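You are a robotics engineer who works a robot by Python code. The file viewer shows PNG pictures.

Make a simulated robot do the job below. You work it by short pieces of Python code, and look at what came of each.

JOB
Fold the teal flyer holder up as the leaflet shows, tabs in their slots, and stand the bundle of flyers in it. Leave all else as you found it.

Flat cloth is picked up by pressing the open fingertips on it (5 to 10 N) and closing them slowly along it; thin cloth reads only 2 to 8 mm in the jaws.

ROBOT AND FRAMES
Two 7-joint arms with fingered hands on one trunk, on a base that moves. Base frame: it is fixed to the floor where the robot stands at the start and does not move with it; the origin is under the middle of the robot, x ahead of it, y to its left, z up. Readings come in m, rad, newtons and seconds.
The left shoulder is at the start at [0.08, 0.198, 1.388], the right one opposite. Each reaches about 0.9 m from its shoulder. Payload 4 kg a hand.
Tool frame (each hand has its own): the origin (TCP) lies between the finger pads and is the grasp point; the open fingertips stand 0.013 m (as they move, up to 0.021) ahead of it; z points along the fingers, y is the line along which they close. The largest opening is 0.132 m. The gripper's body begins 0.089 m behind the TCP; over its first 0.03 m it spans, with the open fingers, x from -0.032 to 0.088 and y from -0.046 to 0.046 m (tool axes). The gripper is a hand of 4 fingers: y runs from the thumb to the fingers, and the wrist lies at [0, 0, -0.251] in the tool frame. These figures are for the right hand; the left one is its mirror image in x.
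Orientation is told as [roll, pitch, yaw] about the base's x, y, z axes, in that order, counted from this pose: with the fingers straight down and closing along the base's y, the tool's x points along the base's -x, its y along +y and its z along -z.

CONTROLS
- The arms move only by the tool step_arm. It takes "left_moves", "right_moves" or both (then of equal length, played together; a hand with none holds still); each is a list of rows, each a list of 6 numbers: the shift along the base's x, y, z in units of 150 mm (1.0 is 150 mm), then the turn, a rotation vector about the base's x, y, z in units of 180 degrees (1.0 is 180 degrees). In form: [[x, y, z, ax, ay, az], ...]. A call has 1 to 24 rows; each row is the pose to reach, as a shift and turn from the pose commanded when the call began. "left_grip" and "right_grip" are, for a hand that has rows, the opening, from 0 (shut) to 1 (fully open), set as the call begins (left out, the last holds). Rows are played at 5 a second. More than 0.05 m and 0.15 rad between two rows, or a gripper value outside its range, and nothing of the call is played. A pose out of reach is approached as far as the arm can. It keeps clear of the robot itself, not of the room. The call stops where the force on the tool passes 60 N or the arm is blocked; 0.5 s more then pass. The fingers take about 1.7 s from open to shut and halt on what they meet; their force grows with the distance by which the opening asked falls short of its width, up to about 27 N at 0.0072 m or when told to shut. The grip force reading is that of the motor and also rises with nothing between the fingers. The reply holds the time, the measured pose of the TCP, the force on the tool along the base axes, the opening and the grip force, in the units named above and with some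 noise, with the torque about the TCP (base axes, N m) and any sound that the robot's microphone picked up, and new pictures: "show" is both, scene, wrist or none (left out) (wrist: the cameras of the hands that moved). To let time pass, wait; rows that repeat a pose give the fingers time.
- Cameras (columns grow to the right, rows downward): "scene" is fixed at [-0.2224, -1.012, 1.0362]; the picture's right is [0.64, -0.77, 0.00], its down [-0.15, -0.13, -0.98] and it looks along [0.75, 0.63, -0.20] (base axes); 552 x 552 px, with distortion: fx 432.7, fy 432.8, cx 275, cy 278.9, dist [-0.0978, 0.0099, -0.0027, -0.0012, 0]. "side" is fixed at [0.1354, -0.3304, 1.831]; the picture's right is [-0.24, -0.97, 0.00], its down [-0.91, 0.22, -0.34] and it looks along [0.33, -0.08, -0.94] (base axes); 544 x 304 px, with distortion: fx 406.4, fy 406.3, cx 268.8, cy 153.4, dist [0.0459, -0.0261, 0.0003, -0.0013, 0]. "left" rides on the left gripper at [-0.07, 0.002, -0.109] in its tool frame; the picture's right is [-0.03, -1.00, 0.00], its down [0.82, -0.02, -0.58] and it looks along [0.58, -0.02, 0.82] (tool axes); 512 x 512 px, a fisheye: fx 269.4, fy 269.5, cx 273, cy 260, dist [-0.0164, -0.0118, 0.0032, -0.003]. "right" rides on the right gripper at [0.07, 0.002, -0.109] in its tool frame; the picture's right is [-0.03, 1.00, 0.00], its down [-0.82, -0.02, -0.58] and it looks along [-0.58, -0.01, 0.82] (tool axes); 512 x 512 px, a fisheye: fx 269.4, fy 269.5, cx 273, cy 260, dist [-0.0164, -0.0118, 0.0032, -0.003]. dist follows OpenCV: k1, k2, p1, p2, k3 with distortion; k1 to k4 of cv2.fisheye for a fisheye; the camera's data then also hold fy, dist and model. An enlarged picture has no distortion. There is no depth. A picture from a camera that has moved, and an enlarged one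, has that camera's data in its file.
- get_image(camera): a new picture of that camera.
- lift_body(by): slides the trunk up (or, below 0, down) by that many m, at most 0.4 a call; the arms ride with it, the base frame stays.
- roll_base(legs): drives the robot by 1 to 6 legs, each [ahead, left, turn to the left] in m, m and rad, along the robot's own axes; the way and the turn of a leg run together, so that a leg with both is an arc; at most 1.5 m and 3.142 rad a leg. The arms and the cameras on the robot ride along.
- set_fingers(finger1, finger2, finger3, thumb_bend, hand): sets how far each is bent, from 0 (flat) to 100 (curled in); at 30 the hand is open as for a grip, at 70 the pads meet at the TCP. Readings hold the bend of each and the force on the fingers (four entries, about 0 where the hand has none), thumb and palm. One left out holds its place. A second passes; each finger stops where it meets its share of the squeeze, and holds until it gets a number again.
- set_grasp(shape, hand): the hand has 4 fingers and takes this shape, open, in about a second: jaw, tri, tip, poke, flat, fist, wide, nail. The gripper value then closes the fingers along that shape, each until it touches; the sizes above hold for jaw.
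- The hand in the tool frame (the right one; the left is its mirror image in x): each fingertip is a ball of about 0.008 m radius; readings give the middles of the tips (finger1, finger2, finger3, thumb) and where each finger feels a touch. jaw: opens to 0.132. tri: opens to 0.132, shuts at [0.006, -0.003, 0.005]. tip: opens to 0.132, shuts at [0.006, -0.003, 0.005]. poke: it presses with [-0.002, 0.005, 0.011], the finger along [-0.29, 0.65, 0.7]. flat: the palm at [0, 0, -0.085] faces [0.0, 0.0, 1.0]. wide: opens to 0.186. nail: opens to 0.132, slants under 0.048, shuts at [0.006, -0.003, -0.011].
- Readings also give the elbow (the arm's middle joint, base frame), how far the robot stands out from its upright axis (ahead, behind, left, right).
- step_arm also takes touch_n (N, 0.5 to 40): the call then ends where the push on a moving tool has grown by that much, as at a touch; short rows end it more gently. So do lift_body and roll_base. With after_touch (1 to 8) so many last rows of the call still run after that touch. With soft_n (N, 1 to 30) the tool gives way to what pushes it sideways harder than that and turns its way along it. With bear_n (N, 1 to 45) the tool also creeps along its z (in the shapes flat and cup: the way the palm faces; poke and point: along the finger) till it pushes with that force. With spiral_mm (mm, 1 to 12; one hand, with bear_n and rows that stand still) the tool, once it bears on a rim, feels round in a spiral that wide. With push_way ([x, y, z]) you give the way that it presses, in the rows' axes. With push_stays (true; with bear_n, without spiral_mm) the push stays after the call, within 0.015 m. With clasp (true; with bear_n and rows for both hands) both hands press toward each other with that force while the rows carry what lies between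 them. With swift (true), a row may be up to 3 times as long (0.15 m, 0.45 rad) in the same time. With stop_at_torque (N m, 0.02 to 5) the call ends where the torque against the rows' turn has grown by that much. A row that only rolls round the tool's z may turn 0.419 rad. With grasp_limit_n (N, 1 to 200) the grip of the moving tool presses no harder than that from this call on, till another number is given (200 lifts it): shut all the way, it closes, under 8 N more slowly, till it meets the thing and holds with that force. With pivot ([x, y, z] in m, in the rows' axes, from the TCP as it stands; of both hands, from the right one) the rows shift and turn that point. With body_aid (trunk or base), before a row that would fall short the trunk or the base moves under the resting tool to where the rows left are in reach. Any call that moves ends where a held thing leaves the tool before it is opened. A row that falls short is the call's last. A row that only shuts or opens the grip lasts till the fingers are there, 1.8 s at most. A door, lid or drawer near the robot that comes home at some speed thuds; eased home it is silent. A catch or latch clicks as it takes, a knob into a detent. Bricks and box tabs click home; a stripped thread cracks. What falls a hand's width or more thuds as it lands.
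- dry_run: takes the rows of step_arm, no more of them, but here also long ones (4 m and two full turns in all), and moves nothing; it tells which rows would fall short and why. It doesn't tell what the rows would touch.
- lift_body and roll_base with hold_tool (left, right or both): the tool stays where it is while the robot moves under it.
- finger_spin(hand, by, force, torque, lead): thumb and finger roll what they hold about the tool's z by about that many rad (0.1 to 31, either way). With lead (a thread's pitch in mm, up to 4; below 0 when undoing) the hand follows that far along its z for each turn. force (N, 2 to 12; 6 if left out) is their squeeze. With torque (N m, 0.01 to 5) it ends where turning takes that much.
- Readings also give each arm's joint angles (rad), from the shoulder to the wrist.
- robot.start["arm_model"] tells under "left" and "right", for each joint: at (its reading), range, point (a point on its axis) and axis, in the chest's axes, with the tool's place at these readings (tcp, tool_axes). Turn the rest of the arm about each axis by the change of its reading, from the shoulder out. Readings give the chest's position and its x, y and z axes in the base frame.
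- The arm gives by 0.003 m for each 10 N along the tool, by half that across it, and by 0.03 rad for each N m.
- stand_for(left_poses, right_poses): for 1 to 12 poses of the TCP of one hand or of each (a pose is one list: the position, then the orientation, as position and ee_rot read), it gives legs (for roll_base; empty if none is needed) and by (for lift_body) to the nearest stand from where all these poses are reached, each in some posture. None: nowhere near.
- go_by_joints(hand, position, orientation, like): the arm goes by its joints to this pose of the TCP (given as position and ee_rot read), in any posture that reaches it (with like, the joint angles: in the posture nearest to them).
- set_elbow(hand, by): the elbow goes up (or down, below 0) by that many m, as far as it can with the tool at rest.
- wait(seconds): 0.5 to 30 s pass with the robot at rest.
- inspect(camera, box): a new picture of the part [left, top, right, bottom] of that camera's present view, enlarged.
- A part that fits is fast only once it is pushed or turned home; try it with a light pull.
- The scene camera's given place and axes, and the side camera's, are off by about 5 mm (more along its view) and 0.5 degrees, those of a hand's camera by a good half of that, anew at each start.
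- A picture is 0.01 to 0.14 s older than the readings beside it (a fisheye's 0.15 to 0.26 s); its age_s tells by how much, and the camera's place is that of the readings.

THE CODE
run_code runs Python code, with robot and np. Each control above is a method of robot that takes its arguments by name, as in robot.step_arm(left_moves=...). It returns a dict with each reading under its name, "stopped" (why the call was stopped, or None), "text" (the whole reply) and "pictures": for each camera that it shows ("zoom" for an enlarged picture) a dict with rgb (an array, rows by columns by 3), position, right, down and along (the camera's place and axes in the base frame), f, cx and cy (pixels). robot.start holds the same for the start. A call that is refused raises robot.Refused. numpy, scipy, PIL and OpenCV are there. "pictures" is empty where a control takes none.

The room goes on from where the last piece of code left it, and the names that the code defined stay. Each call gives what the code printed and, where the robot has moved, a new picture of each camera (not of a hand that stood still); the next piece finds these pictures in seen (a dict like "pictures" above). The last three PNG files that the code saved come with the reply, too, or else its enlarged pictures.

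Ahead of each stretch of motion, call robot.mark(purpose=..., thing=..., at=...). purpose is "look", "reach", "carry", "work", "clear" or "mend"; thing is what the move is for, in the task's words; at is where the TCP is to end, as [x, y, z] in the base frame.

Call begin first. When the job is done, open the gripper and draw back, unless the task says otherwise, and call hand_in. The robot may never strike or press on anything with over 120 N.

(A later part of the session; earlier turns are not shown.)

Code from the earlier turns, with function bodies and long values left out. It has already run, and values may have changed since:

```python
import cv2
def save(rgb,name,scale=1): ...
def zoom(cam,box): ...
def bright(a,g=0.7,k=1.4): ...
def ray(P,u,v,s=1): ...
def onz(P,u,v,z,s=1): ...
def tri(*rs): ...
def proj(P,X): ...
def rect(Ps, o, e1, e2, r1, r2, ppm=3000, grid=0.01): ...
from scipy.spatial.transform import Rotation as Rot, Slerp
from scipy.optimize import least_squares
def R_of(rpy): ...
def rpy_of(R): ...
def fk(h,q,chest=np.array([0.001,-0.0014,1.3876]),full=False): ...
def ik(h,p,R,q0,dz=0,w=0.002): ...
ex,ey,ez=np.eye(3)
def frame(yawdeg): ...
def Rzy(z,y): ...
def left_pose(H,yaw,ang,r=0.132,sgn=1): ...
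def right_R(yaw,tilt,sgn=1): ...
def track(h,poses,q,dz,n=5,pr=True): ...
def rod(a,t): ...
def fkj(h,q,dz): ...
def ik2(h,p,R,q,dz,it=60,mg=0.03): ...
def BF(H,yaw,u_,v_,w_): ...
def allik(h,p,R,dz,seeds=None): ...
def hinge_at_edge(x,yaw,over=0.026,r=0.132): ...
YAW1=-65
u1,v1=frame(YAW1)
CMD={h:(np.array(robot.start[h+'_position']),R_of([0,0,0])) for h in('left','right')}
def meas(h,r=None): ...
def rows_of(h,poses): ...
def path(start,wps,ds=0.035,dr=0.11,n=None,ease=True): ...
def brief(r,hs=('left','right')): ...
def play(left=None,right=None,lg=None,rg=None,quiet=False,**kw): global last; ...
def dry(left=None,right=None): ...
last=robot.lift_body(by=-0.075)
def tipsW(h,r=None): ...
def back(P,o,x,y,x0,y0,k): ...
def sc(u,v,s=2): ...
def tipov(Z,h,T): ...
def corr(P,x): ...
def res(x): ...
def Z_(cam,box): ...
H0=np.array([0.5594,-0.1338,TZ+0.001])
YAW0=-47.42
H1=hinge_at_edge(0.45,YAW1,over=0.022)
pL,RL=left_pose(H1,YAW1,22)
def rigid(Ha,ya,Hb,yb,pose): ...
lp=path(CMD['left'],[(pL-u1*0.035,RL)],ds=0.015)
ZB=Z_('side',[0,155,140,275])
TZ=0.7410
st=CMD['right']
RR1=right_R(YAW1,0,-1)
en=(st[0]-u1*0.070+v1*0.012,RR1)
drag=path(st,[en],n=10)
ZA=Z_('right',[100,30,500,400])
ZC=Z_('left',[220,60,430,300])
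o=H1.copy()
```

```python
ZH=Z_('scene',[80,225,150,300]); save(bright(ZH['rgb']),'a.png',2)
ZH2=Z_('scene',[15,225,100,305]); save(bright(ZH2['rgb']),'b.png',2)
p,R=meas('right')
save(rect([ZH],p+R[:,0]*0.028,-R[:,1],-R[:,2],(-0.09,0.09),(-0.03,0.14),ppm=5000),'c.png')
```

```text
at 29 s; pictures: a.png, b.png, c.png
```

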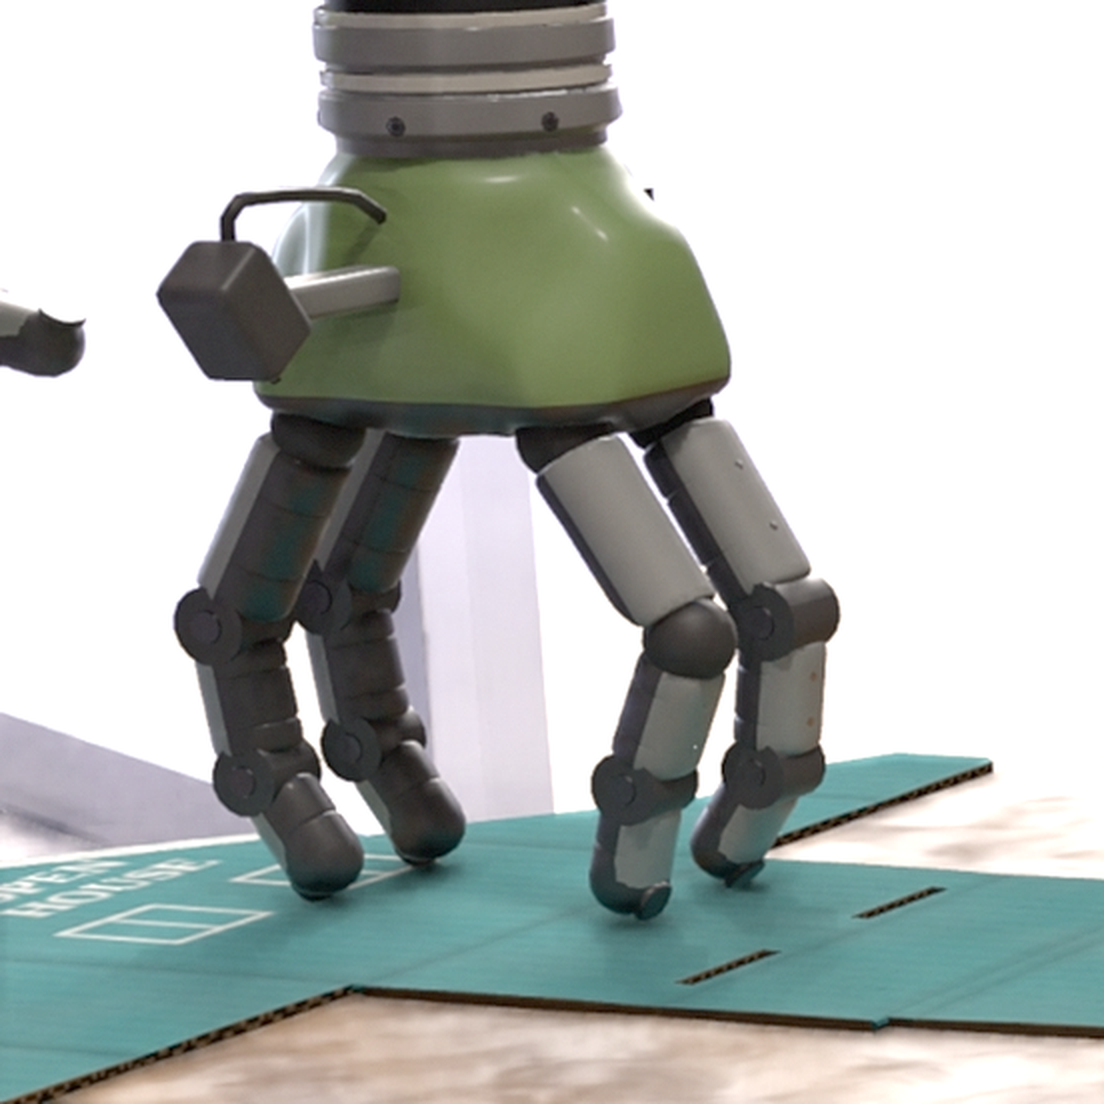

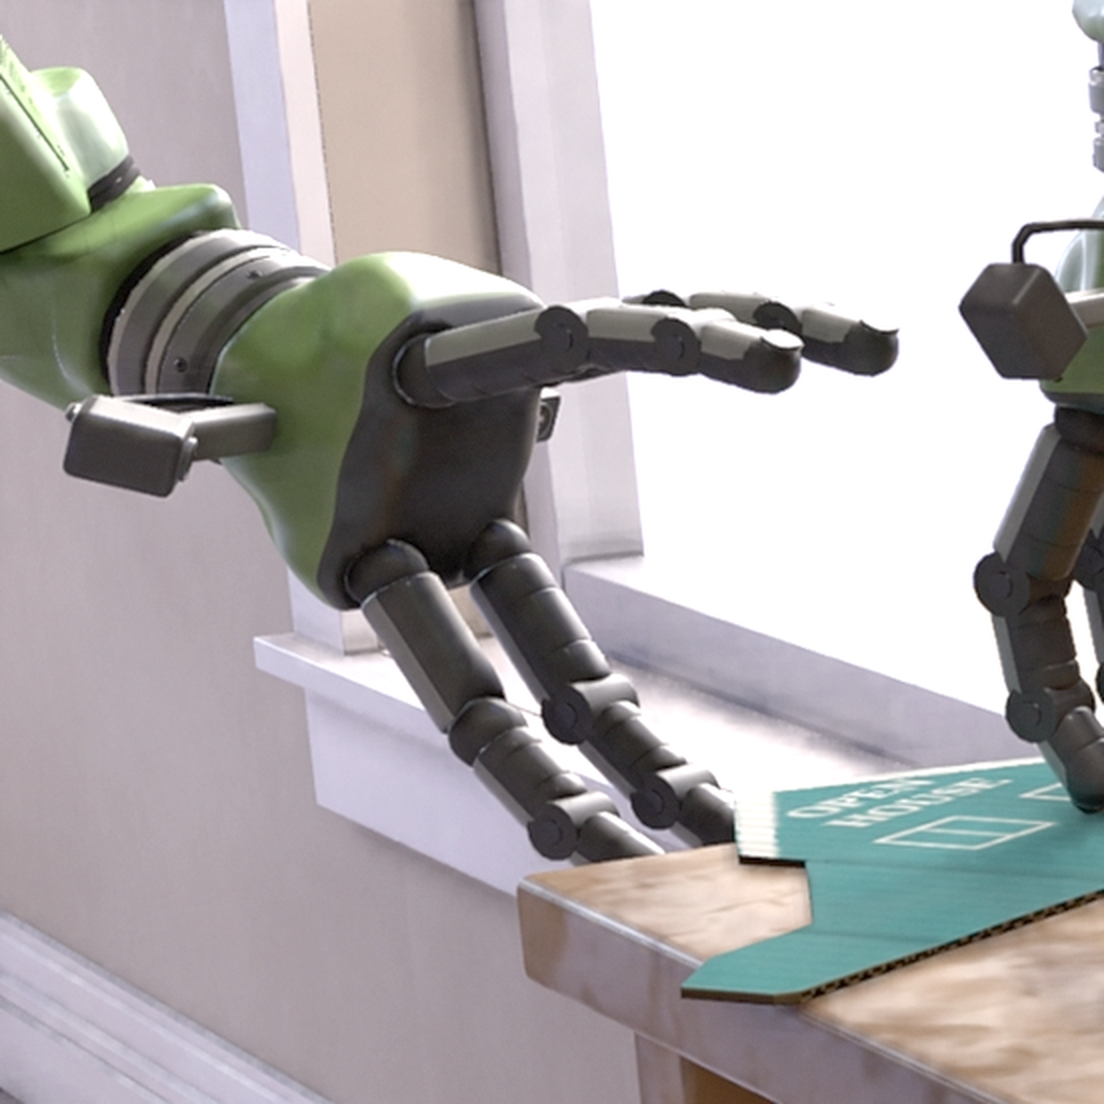

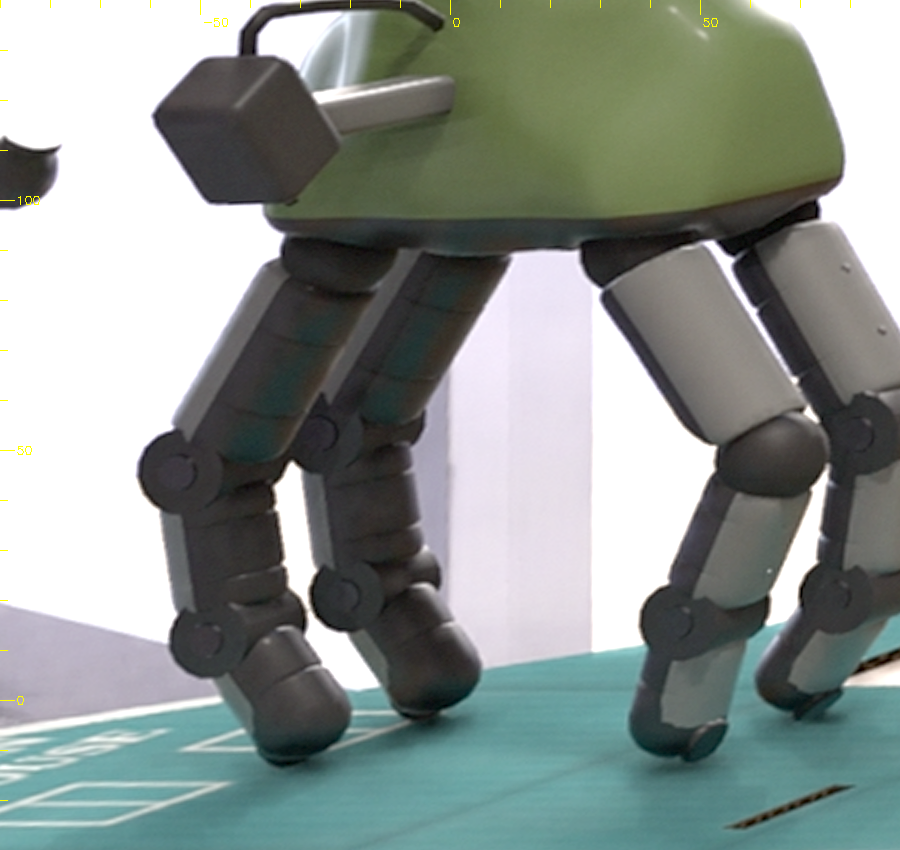

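```python
Hn=H1+u1*0.0153-v1*0.0117; Hn[2]=TZ+0.001; YAWn=-64.6; un,vn=frame(YAWn)
pL,RL=left_pose(Hn,YAWn,22,r=0.134)
Rh=right_R(YAWn,35,-1)
tip=BF(Hn,YAWn,140,0,1+10); pH=tip-Rh@np.array([0,-0.008,0.005])
st=CMD['right']
rp=path(st,[(st[0]+ez*0.014+un*0.012,st[1]),((st[0]+pH)/2+ez*0.022,right_R(YAWn,18,-1)),(pH+ez*0.012,Rh),(pH+ez*0.005,Rh)],n=12)
lp=path(CMD['left'],[(CMD['left'][0]-vn*0.009+un*0.015,RL),(pL,RL)],n=12)
dry(left=lp,right=rp)
robot.mark(purpose='reach',thing='teal flyer holder',at=[float(x) for x in pH])
play(left=lp,right=rp,rg=0.0)
robot.mark(purpose='work',thing='teal flyer holder',at=[float(x) for x in pH])
play(right=[CMD['right']]*6,bear_n=7,push_way=[0,0,-1],push_stays=True)
print(last['right_fingertips'])
ZC=Z_('left',[200,60,460,330]); save(bright(ZC['rgb']),'a.png',2)
ZH=Z_('scene',[25,225,185,320]); save(bright(ZH['rgb']),'b.png',2)
```

```text
every row is in reach
left fingertips at the last pose, as now bent (base frame): [[0.392, 0.284, 0.858], [0.424, 0.3, 0.858], [0.4, 0.35, 0.721], [0.368, 0.334, 0.721]]
right fingertips at the last pose, as now bent (base frame): [[0.475, 0.105, 0.781], [0.506, 0.122, 0.782], [0.533, 0.066, 0.738], [0.501, 0.05, 0.738]]
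t 31.5 stopped: None
  left [0.3936 0.3206 0.7905] rot [ 1.185 -0.003 -2.697] F [0.2, -0.3, -0.6] T [0.01, -0.01, 0.0] w 0.132 ff [0.1, 0.0, 0.1, 0.0, 0.0, 0.0] q [ 1.   -0.02  0.58  0.68  1.97 -2.49 -1.14]
  right [0.5059 0.0834 0.7636] rot [0.608 0.007 0.446] F [0.1, -0.2, -0.2] T [0.06, 0.01, 0.02] w 0.0001 ff [0.0, 0.0, 0.0, 0.0, 0.0, 0.1] q [-0.3   0.54  0.07  0.82  1.2  -1.87 -1.17]
  > left joints allow a turn about the tool's z of: [1.92, -4.363]
  > right joints allow a turn about the tool's z of: [4.363, -1.745]
OFF right [-0.0012 -0.0003 -0.011 ]
t 32.9 stopped: None
  right [0.5049 0.0843 0.7557] rot [ 0.609 -0.003  0.448] F [-0.9, -1.4, 6.9] T [-0.01, -0.11, -0.03] w 0.0001 ff [0.0, 0.0, 0.5, 0.0, 0.0, 0.0] q [-0.3   0.56  0.05  0.79  1.18 -1.83 -1.22]
  > right_touch: [-, -, [-0.0172, -0.0262, -0.0027], -]
  > right joints allow a turn about the tool's z of: [4.363, -1.745]
[[0.0183, 0.0067, 0.0053], [-0.0181, 0.0046, 0.005], [-0.0179, -0.0035, 0.0047], [0.0178, -0.0027, 0.0043]]
at 33 s; pictures: scene, right, left, side, a.png, b.png
```

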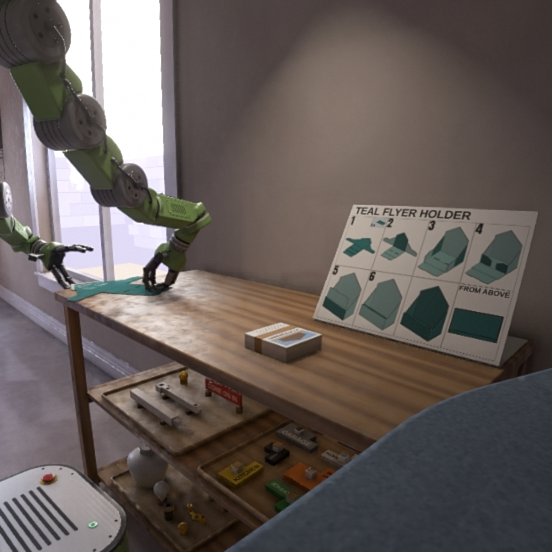

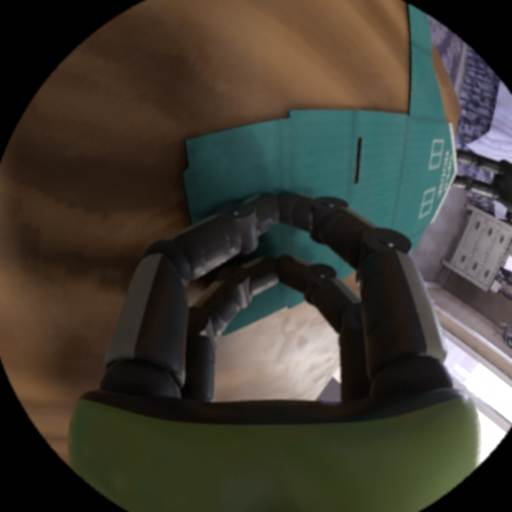

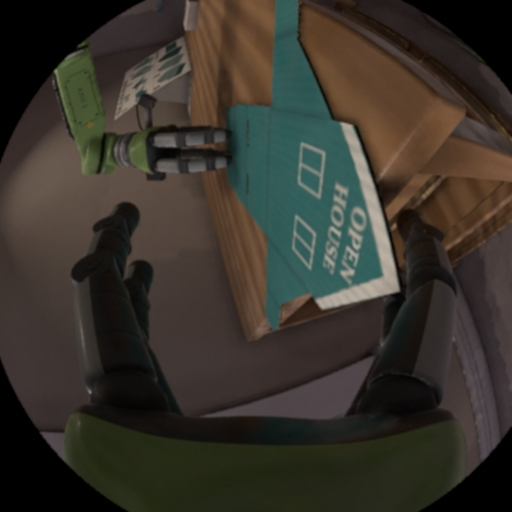

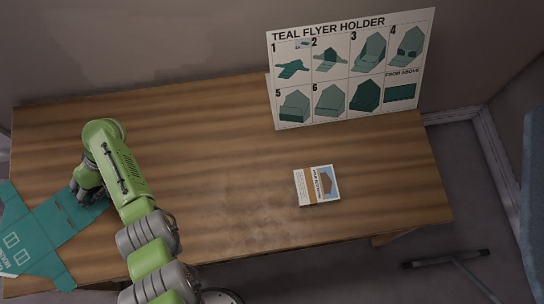

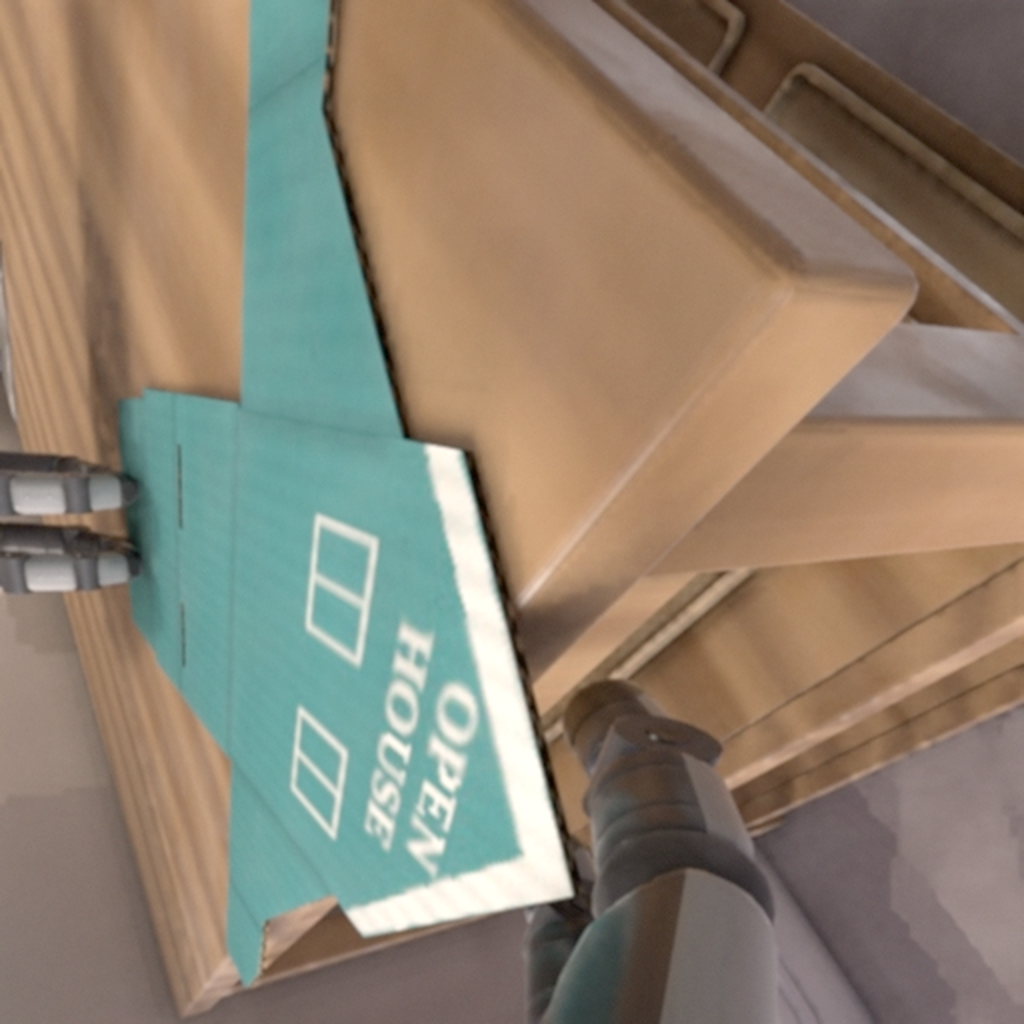

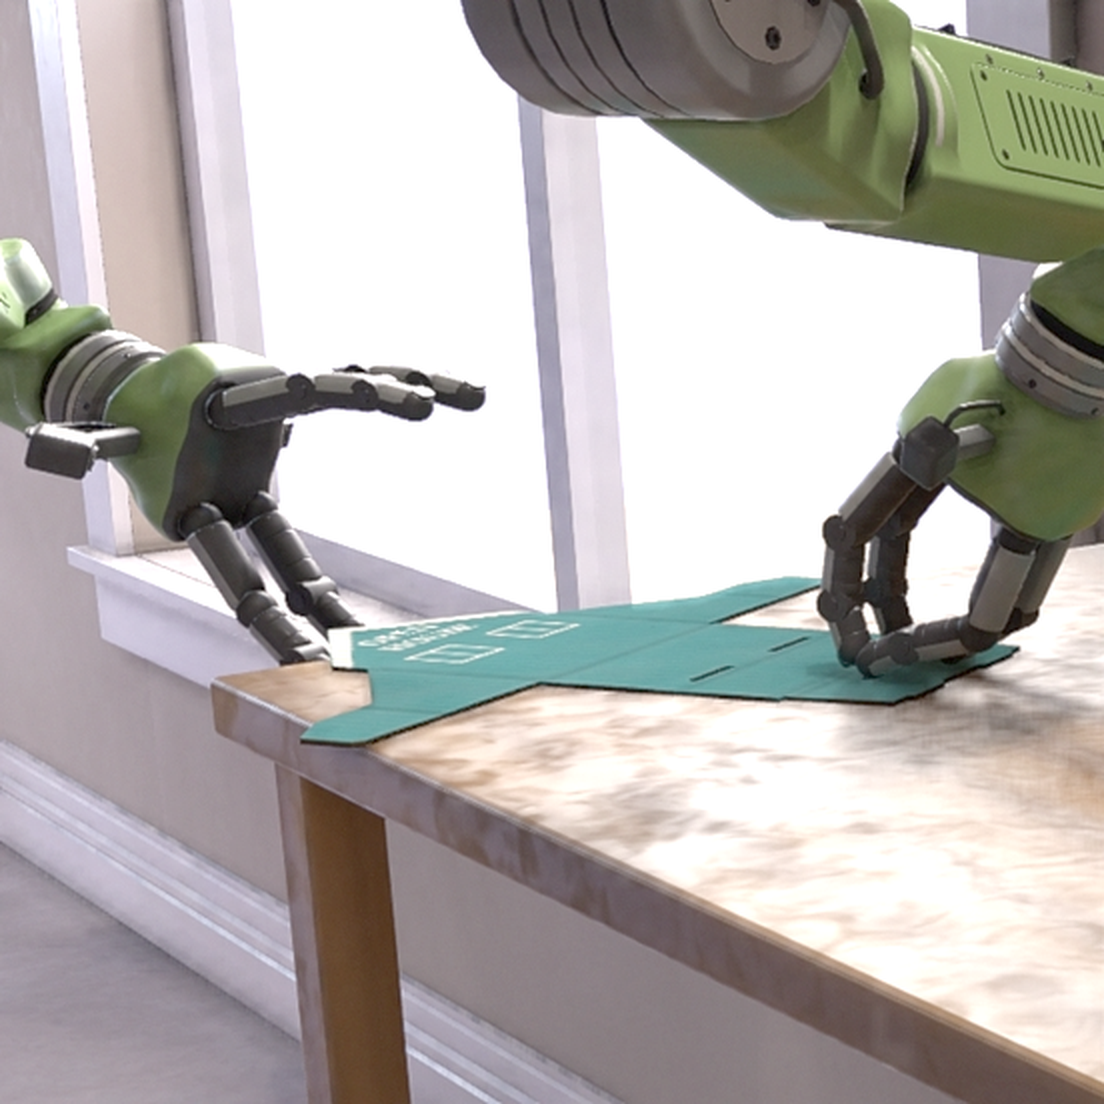

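```python
robot.mark(purpose='work',thing='back wall of the teal flyer holder',at=[float(x) for x in pL])
play(left=[CMD['left']],lg=0.0)
print(last['left_fingertips'],last['left_bend'],last['left_finger_force']); brief(last,['right'])
ZC=Z_('left',[130,40,400,330]); save(bright(ZC['rgb']),'a.png',2)
ZH=Z_('scene',[25,225,185,320]); save(bright(ZH['rgb']),'b.png',2)
```

```text
t 34.8 stopped: None
  left [0.3933 0.3206 0.7908] rot [ 1.186 -0.001 -2.697] F [-0.5, 0.2, -0.4] T [0.0, 0.01, 0.01] w 0.0929 ff [0.0, 0.1, 0.1, 0.0, 0.2, 0.1] q [ 1.   -0.01  0.58  0.68  1.96 -2.49 -1.14]
  > right_touch: [-, -, [-0.018, -0.0265, -0.0021], -]
  > left joints allow a turn about the tool's z of: [1.92, -4.363]
[[-0.0176, 0.0516, 0.0051], [0.0183, 0.0522, 0.0056], [0.0174, -0.0523, 0.005], [-0.0185, -0.0543, 0.0045]] [43.0, 43.0, 43.0, 41.0] 0.1
t 34.8 stopped: None
  right [0.5049 0.0844 0.7557] rot [ 0.608 -0.003  0.444] F [-0.9, -1.3, 6.7] T [-0.03, -0.11, 0.0] w 0.0001 ff [0.1, 0.0, 0.7, 0.1, 0.1, 0.0] q [-0.3   0.56  0.05  0.79  1.18 -1.83 -1.21]
  > right_touch: [-, -, [-0.018, -0.0265, -0.0021], -]
  > left joints allow a turn about the tool's z of: [1.92, -4.363]
at 35 s; pictures: scene, left, side, a.png, b.png
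```

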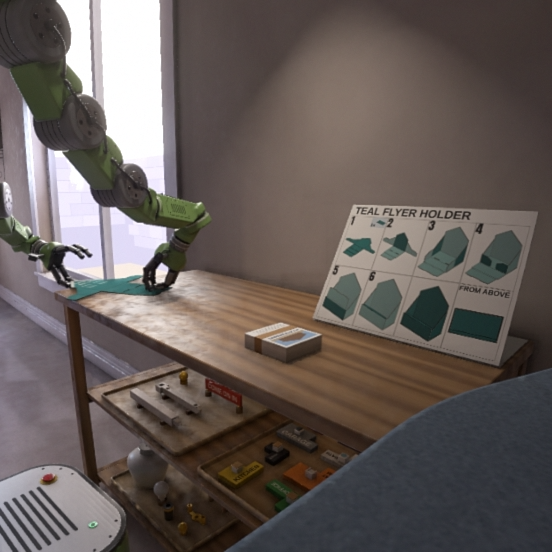

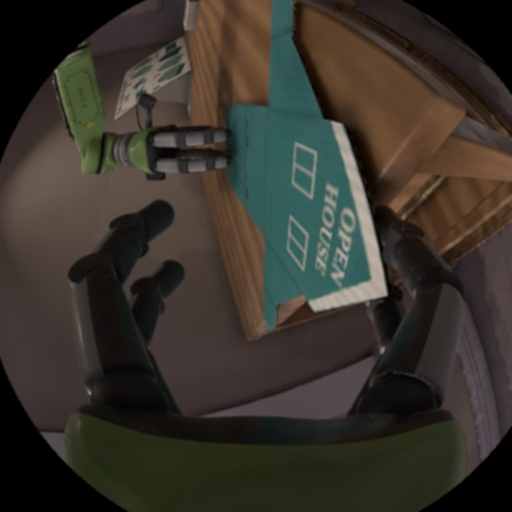

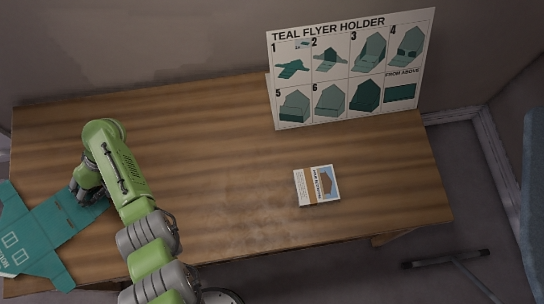

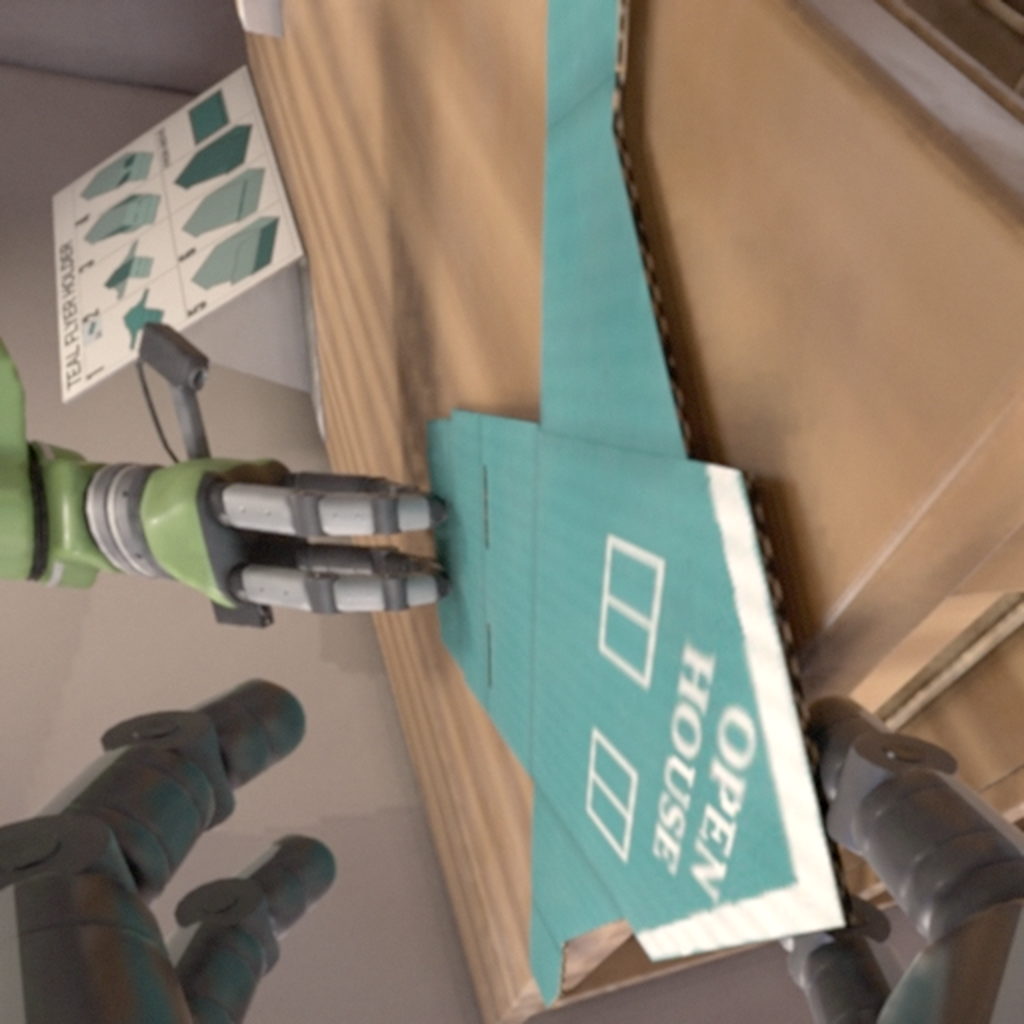

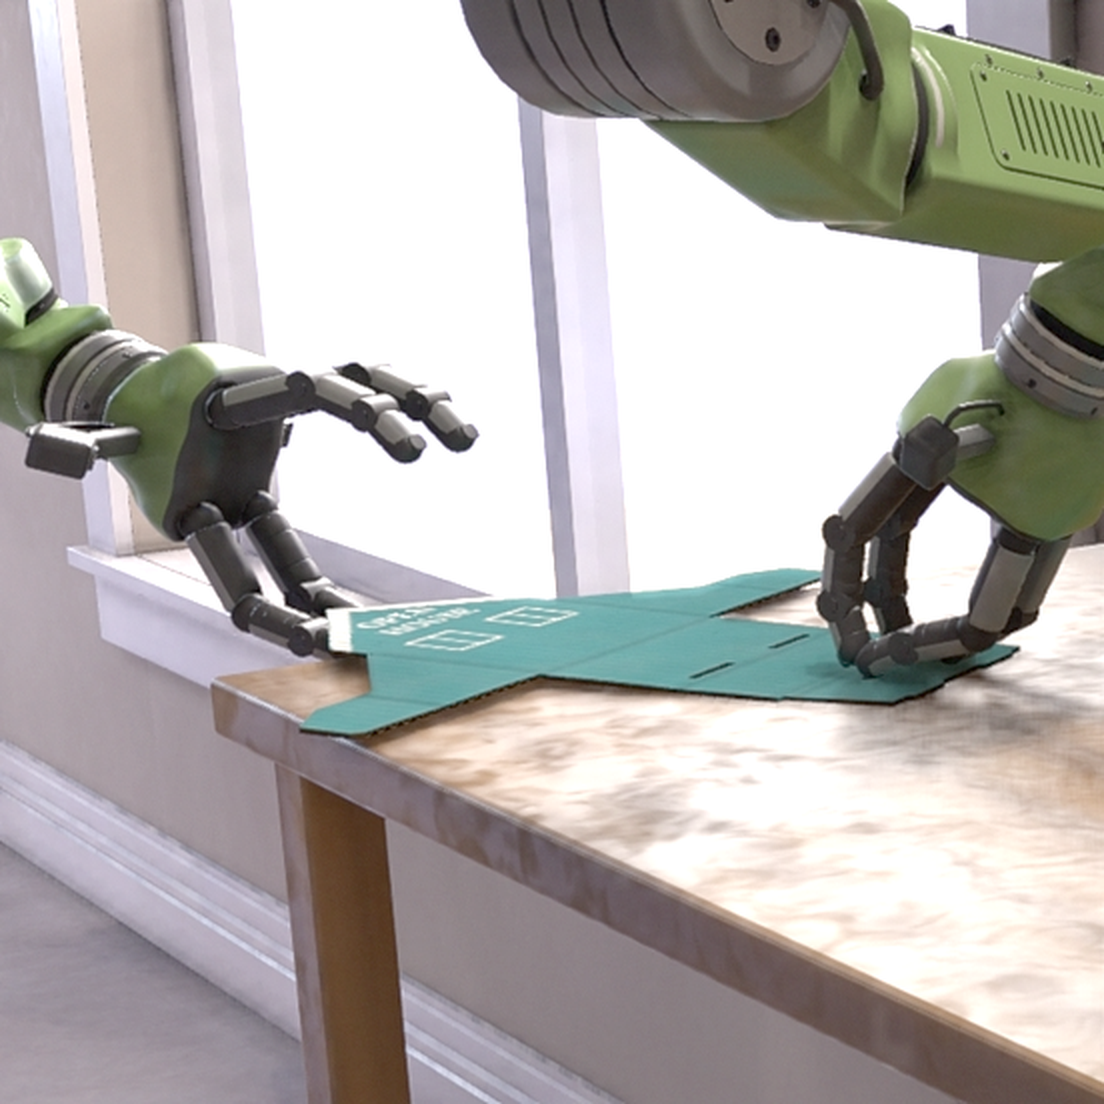

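```python
last=robot.wait(seconds=0.6); print(last['text'])
```

```text
time: 35.4
left_position: [0.3933, 0.3206, 0.7908]
left_ee_rot: [1.186, -0.001, -2.697]
left_contact_force: [0.4, -0.2, 0.5]
left_mean force: [-0.11, 0.2, -0.05]
left_torque: [0.01, 0.01, -0.05]
left_gripper_width: 0.0782
left_finger_force: 0.0
left_shape: jaw
left_bend: [48.0, 48.0, 48.0, 45.0]
left_finger forces: [0.0, 0.1, 0.1, 0.0, 0.1, 0.0]
left_fingertips: [[-0.0177, 0.0451, 0.0048], [0.0185, 0.0451, 0.005], [0.0186, -0.0451, 0.0046], [-0.0181, -0.0473, 0.0055]]
left_joint angles: [1.004, -0.014, 0.579, 0.675, 1.965, -2.487, -1.141]
left_elbow: [0.1421, 0.297, 1.0173]
right_position: [0.5049, 0.0844, 0.7557]
right_ee_rot: [0.608, -0.003, 0.444]
right_contact_force: [-0.2, -1.4, 6.8]
right_mean force: [-0.85, -1.39, 6.98]
right_still pressing with: 7
right_torque: [-0.02, -0.07, -0.04]
right_gripper_width: 0.0001
right_finger_force: 27.1
right_shape: jaw
right_bend: [71.0, 71.0, 72.0, 70.0]
right_finger forces: [0.0, 0.0, 0.6, 0.0, 0.0, 0.0]
right_fingertips: [[0.0183, 0.0067, 0.0053], [-0.0181, 0.0046, 0.005], [-0.0179, -0.0035, 0.0047], [0.0178, -0.0027, 0.0043]]
right_touch: [-, -, [-0.0185, -0.0261, -0.0021], -]
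right_joint angles: [-0.3, 0.555, 0.052, 0.794, 1.178, -1.827, -1.213]
right_elbow: [0.2862, -0.1334, 1.051]
trunk travel left (down, up): [-0.722, 0.118]
robot x, y, heading: [-0.0034, 0.0014, 0.002]
stands out: [0.631, 0.275, 0.584, 0.281]
chest position: [0.0012, 0.0017, 1.3105]
chest axes: [[1.0, 0.0, -0.0013], [0.0, 1.0, -0.001], [0.0013, 0.001, 1.0]]
at 35 s; pictures: scene, left, side
```

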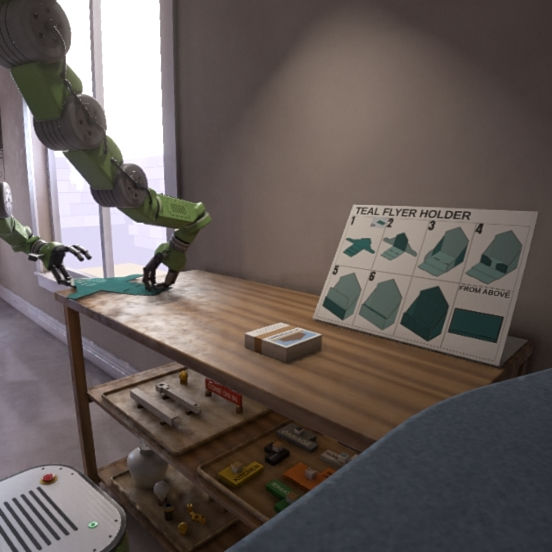

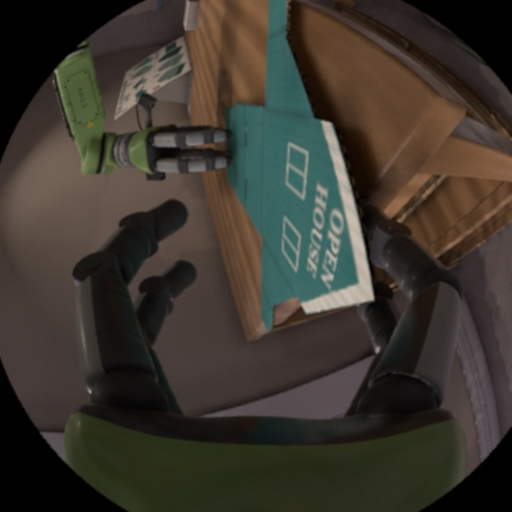

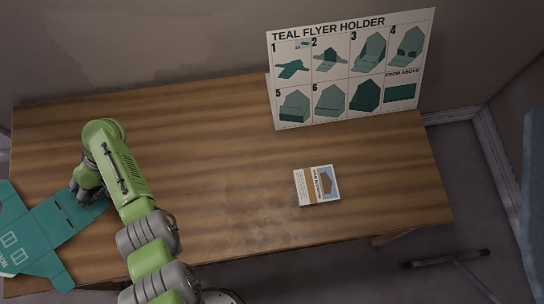

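```python
last=robot.wait(seconds=3.2); brief(last); print(last['left_fingertips'],last['left_mean force'],last['left_finger_force'])
ZC=Z_('left',[130,40,400,330]); save(bright(ZC['rgb']),'a.png',2)
ZH=Z_('scene',[25,225,185,320]); save(bright(ZH['rgb']),'b.png',2)
```

```text
t 40.4 stopped: None
  left [0.394  0.3196 0.7909] rot [ 1.188 -0.001 -2.696] F [0.7, -1.7, -0.4] T [-0.05, -0.08, -0.02] w 0.0 ff [24.2, 24.4, 23.3, 0.0, 25.0, 0.0] q [ 1.   -0.01  0.58  0.67  1.97 -2.48 -1.14]
  right [0.5049 0.0845 0.7557] rot [ 0.609 -0.005  0.447] F [-1.0, -1.5, 5.6] T [0.0, -0.13, -0.02] w 0.0001 ff [0.1, 0.0, 0.6, 0.0, 0.1, 0.1] q [-0.3   0.56  0.05  0.79  1.18 -1.83 -1.21]
  > left_touch: [[-0.0178, -0.0007, 0.0058], [0.0182, 0.0003, 0.0047], [0.0185, -0.0026, 0.0037], [-0.0182, -0.0034, 0.0038]]
  > right_touch: [-, -, [-0.018, -0.0259, -0.0028], -]
[[-0.0182, 0.0047, 0.0042], [0.0184, 0.005, 0.005], [0.0179, -0.008, 0.0047], [-0.0189, -0.0086, 0.005]] [0.89, -1.6, -0.02] 27.4
at 40 s; pictures: scene, left, side, a.png, b.png
```

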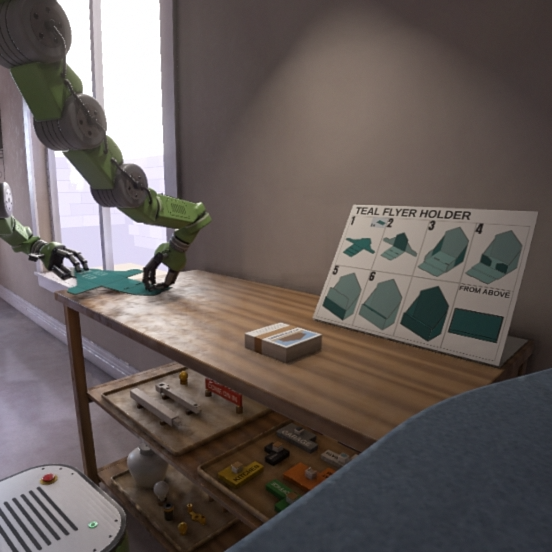

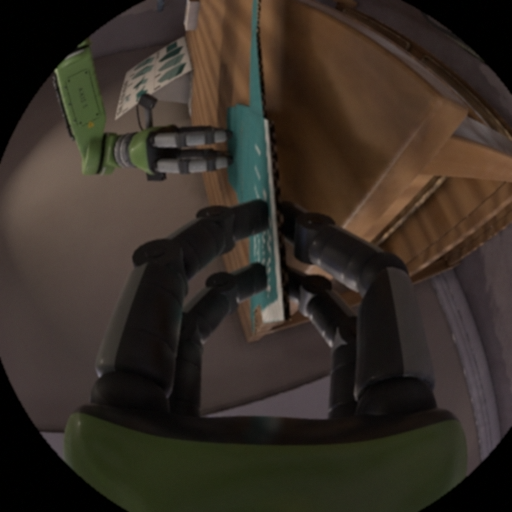

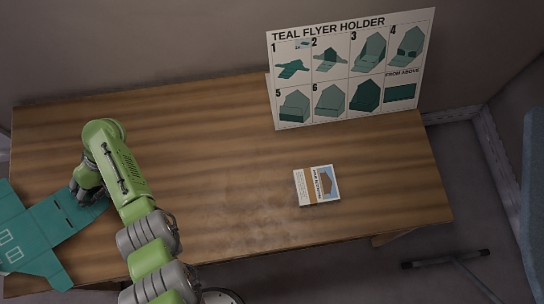

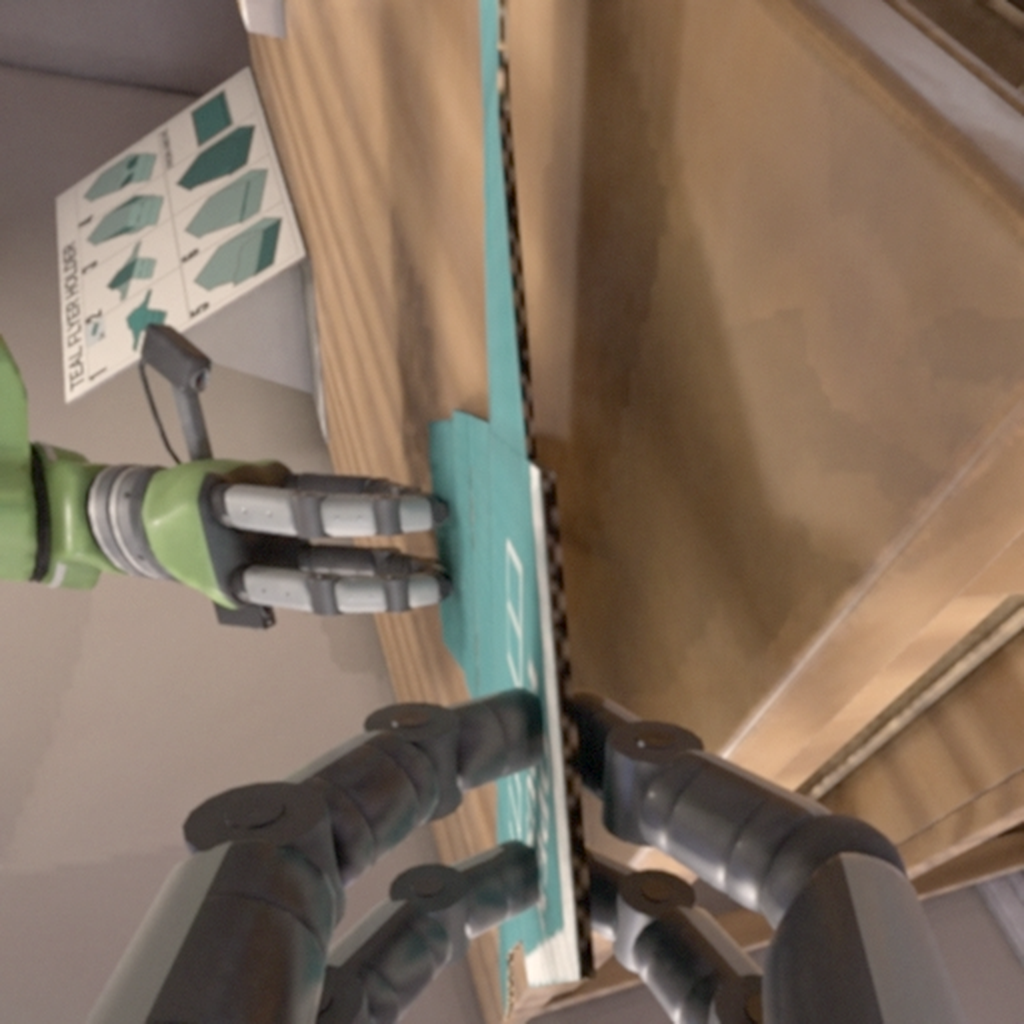

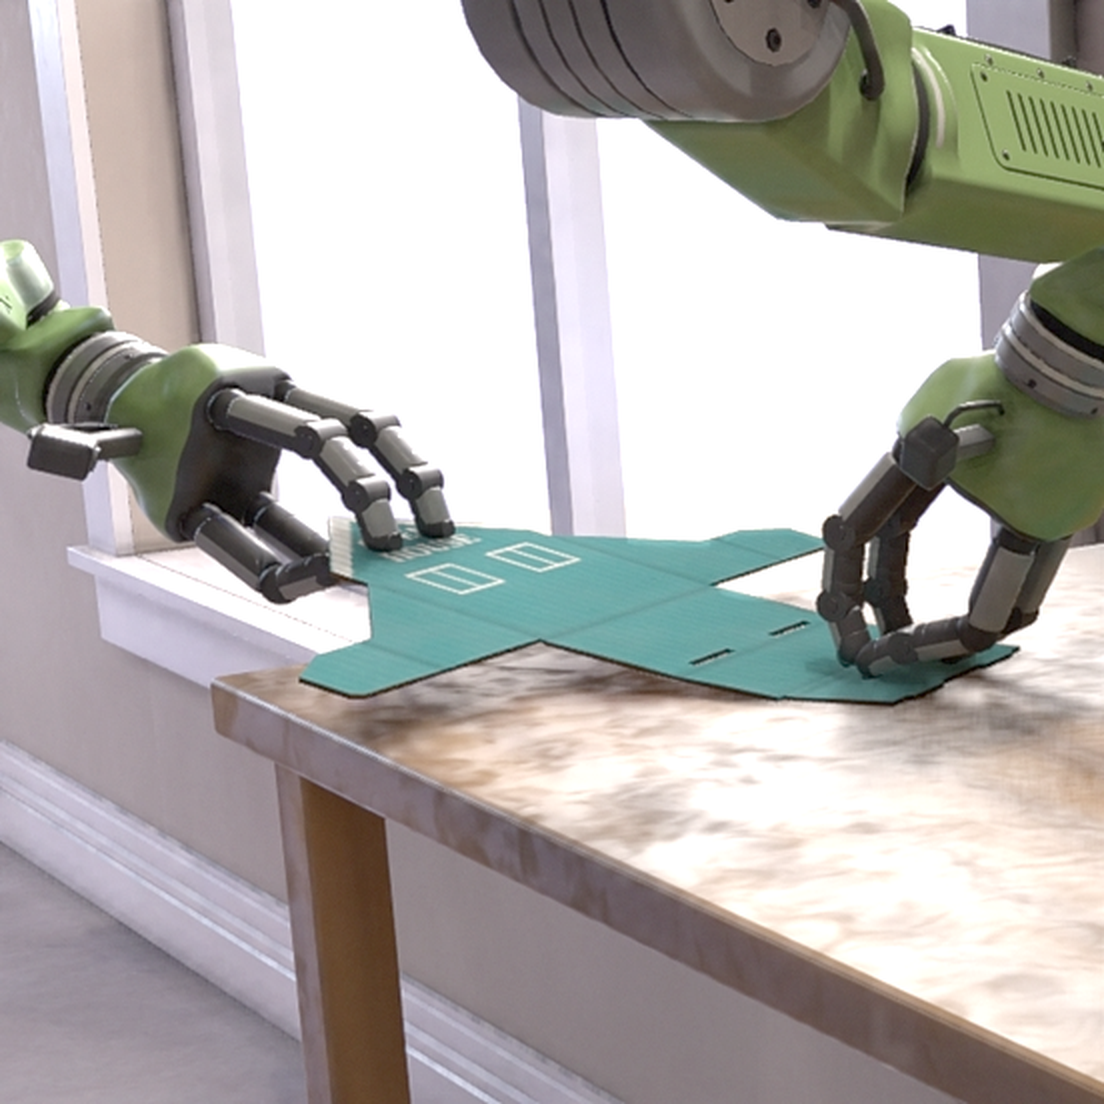

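```python
TH=2.2
def mir(P): return [(a,-b) for a,b in P]
SD=[(-2.3,63.8),(-2.3,129),(-45,129),(-45,121),(-93.5,63.8)]
EA=[(-2.3,129),(-2.3,177.5),(-6.3,181.2),(-31,181.2),(-44,157),(-45,129)]
POLY={'base':[(0,-65.3),(70,-65.3),(70,65.3),(0,65.3)],'back':[(0,-63.8),(0,63.8),(-114,63.8),(-168.8,0),(-114,-63.8)],
'sL':SD,'eL':EA,'sR':mir(SD),'eR':mir(EA),'front':[(70,-65.3),(118.4,-65.3),(118.4,65.3),(70,65.3)],'strip':[(118.4,-61.2),(125,-61.2),(125,61.2),(118.4,61.2)],
'inner':[(125,-61),(170.6,-58.4),(170.6,-46.8),(173.6,-45),(173.6,-19),(170.6,-17),(170.6,17),(173.6,19),(173.6,45),(170.6,46.8),(170.6,58.4),(125,61)]}
DECO={'back':[[(-91,12.3),(-59.8,12.3),(-59.8,44.1),(-91,44.1)],[(-91,-12.3),(-59.8,-12.3),(-59.8,-44.1),(-91,-44.1)]],'base':[[(61,16.2),(65.8,16.2),(65.8,48),(61,48)],[(61,-16.2),(65.8,-16.2),(65.8,-48),(61,-48)]]}
HNG={'back':('base',(0,0,0),(0,1,0)),'sL':('back',(0,63.8,0),(1,0,0)),'eL':('sL',(0,129,0),(1,0,0)),'sR':('back',(0,-63.8,0),(-1,0,0)),'eR':('sR',(0,-129,0),(-1,0,0)),
'front':('base',(70,0,0),(0,-1,0)),'strip':('front',(118.4,0,0),(0,-1,0)),'inner':('strip',(125,0,0),(0,-1,0))}
def tfs(S):
    R=Rot.from_euler('ZYX',[S['yaw'],S['pitch'],S['roll']],degrees=True).as_matrix()
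    T={'base':(R,np.array([S['x'],S['y'],S['z']]))}
    for k,(par,p,a) in HNG.items():
        Rp,tp=T[par]; Ri=rod(np.array(a,float),np.radians(S[k])); p=np.array(p)/1000
        T[k]=(Rp@Ri,tp+Rp@(p-Ri@p))
    return T
def PT(T,k,u,v,w=TH/2): R,t=T[k]; return t+R@np.array([u,v,w])/1000
def overlay(Z,S,w=TH/2,s=2,col=(255,0,0)):
    im=cv2.resize(bright(Z['rgb']),None,fx=s,fy=s,interpolation=cv2.INTER_CUBIC); T=tfs(S)
    for k in POLY:
        for P in [POLY[k]]+DECO.get(k,[]):
            X=np.array([PT(T,k,a,b,w) for a,b in P]); X=np.concatenate([np.linspace(X[i],X[(i+1)%len(X)],6) for i in range(len(X))])
            if ((X-Z['position'])@Z['along']).min()<0.01: continue
            c=(proj(Z,X)+.5)*s-.5; cv2.polylines(im,[(c*16).round().astype(np.int32)],True,col,1,cv2.LINE_AA,4)
    return im
def fit(S,free,obs,prior=None,s=2):
    def f(x):
        S2=dict(S); S2.update(zip(free,x)); T=tfs(S2); out=[]
        for Z,k,pt,uv in obs:
            X=PT(T,k,*pt); d=(X-Z['position'])@Z['along']; out+=list((proj(Z,X)[0]-sc(*uv,s))*d/Z['f']*1000)
        for k,(m,sg) in (prior or {}).items(): out.append((S2[k]-m)/sg)
        return out
    so=least_squares(f,[S[k] for k in free],x_scale=[0.001 if k in 'xyz' else 1 for k in free]); S2=dict(S); S2.update(zip(free,so.x))
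    print({k:round(float(S2[k]),4 if k in 'xyz' else 1) for k in free},'res mm',np.round(so.fun,1)); return S2
S=dict(x=Hn[0],y=Hn[1],z=TZ+0.019,yaw=YAWn,pitch=11,roll=0,back=1,sL=0,eL=0,sR=0,eR=0,front=3,strip=4,inner=4)
obs=[(ZH,'sR',(-2.3,-63.8),(541,640)),(ZH,'sL',(-2.3,63.8),(710,584)),(ZH,'eR',(-31,-181.2),(300,679)),(ZH,'back',(-114,-63.8),(332,572)),(ZH,'back',(-168.8,0),(330,517)),(ZH,'front',(118.4,-65.3),(779,697)),(ZH,'inner',(170.6,-58.4),(894,701)),
(ZC,'back',(-114,-63.8),(540,464)),(ZC,'back',(-168.8,0),(580,980)),(ZC,'sR',(-2.3,-63.8),(489,420)),(ZC,'front',(118.4,-65.3),(455,411)),(ZC,'back',(-114,63.8),(528,982))]
S=fit(S,['x','y','z','yaw','pitch','roll','back','front','strip'],obs,{'roll':(0,1),'strip':(4,2)})
ZB=Z_('side',[0,170,130,304])
save(overlay(ZH,S),'a.png'); save(overlay(ZB,S),'b.png'); save(overlay(ZC,S),'c.png')
def pinch_local(S):
    R,t=tfs(S)['back']; p,Rl=meas('left'); c=p+Rl@np.array([0,-0.0017,0.0047]); return R.T@(c-t)*1000,R.T@Rl
print(*pinch_local(S))
```

```text
{'x': 0.4498, 'y': 0.2082, 'z': 0.7613, 'yaw': -64.4, 'pitch': 10.5, 'roll': 0.2, 'back': 2.4, 'front': 3.2, 'strip': 4.0} res mm [ 0.9 -0.8 -0.4 -0.1  0.2  0.   0.1 -0.4 -0.  -0.7 -0.1  0.3 -0.3  0.   0.4 -0.6  0.2 -1.3  0.7  1.8 -0.3 -1.4  0.5  0.9  0.2  0. ]
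[-123.6217   -2.213    -1.3638] [[ 0.0012  0.1567  0.9876]
 [ 1.      0.0039 -0.0018]
 [-0.0041  0.9876 -0.1567]]
at 40 s; pictures: a.png, b.png, c.png
```

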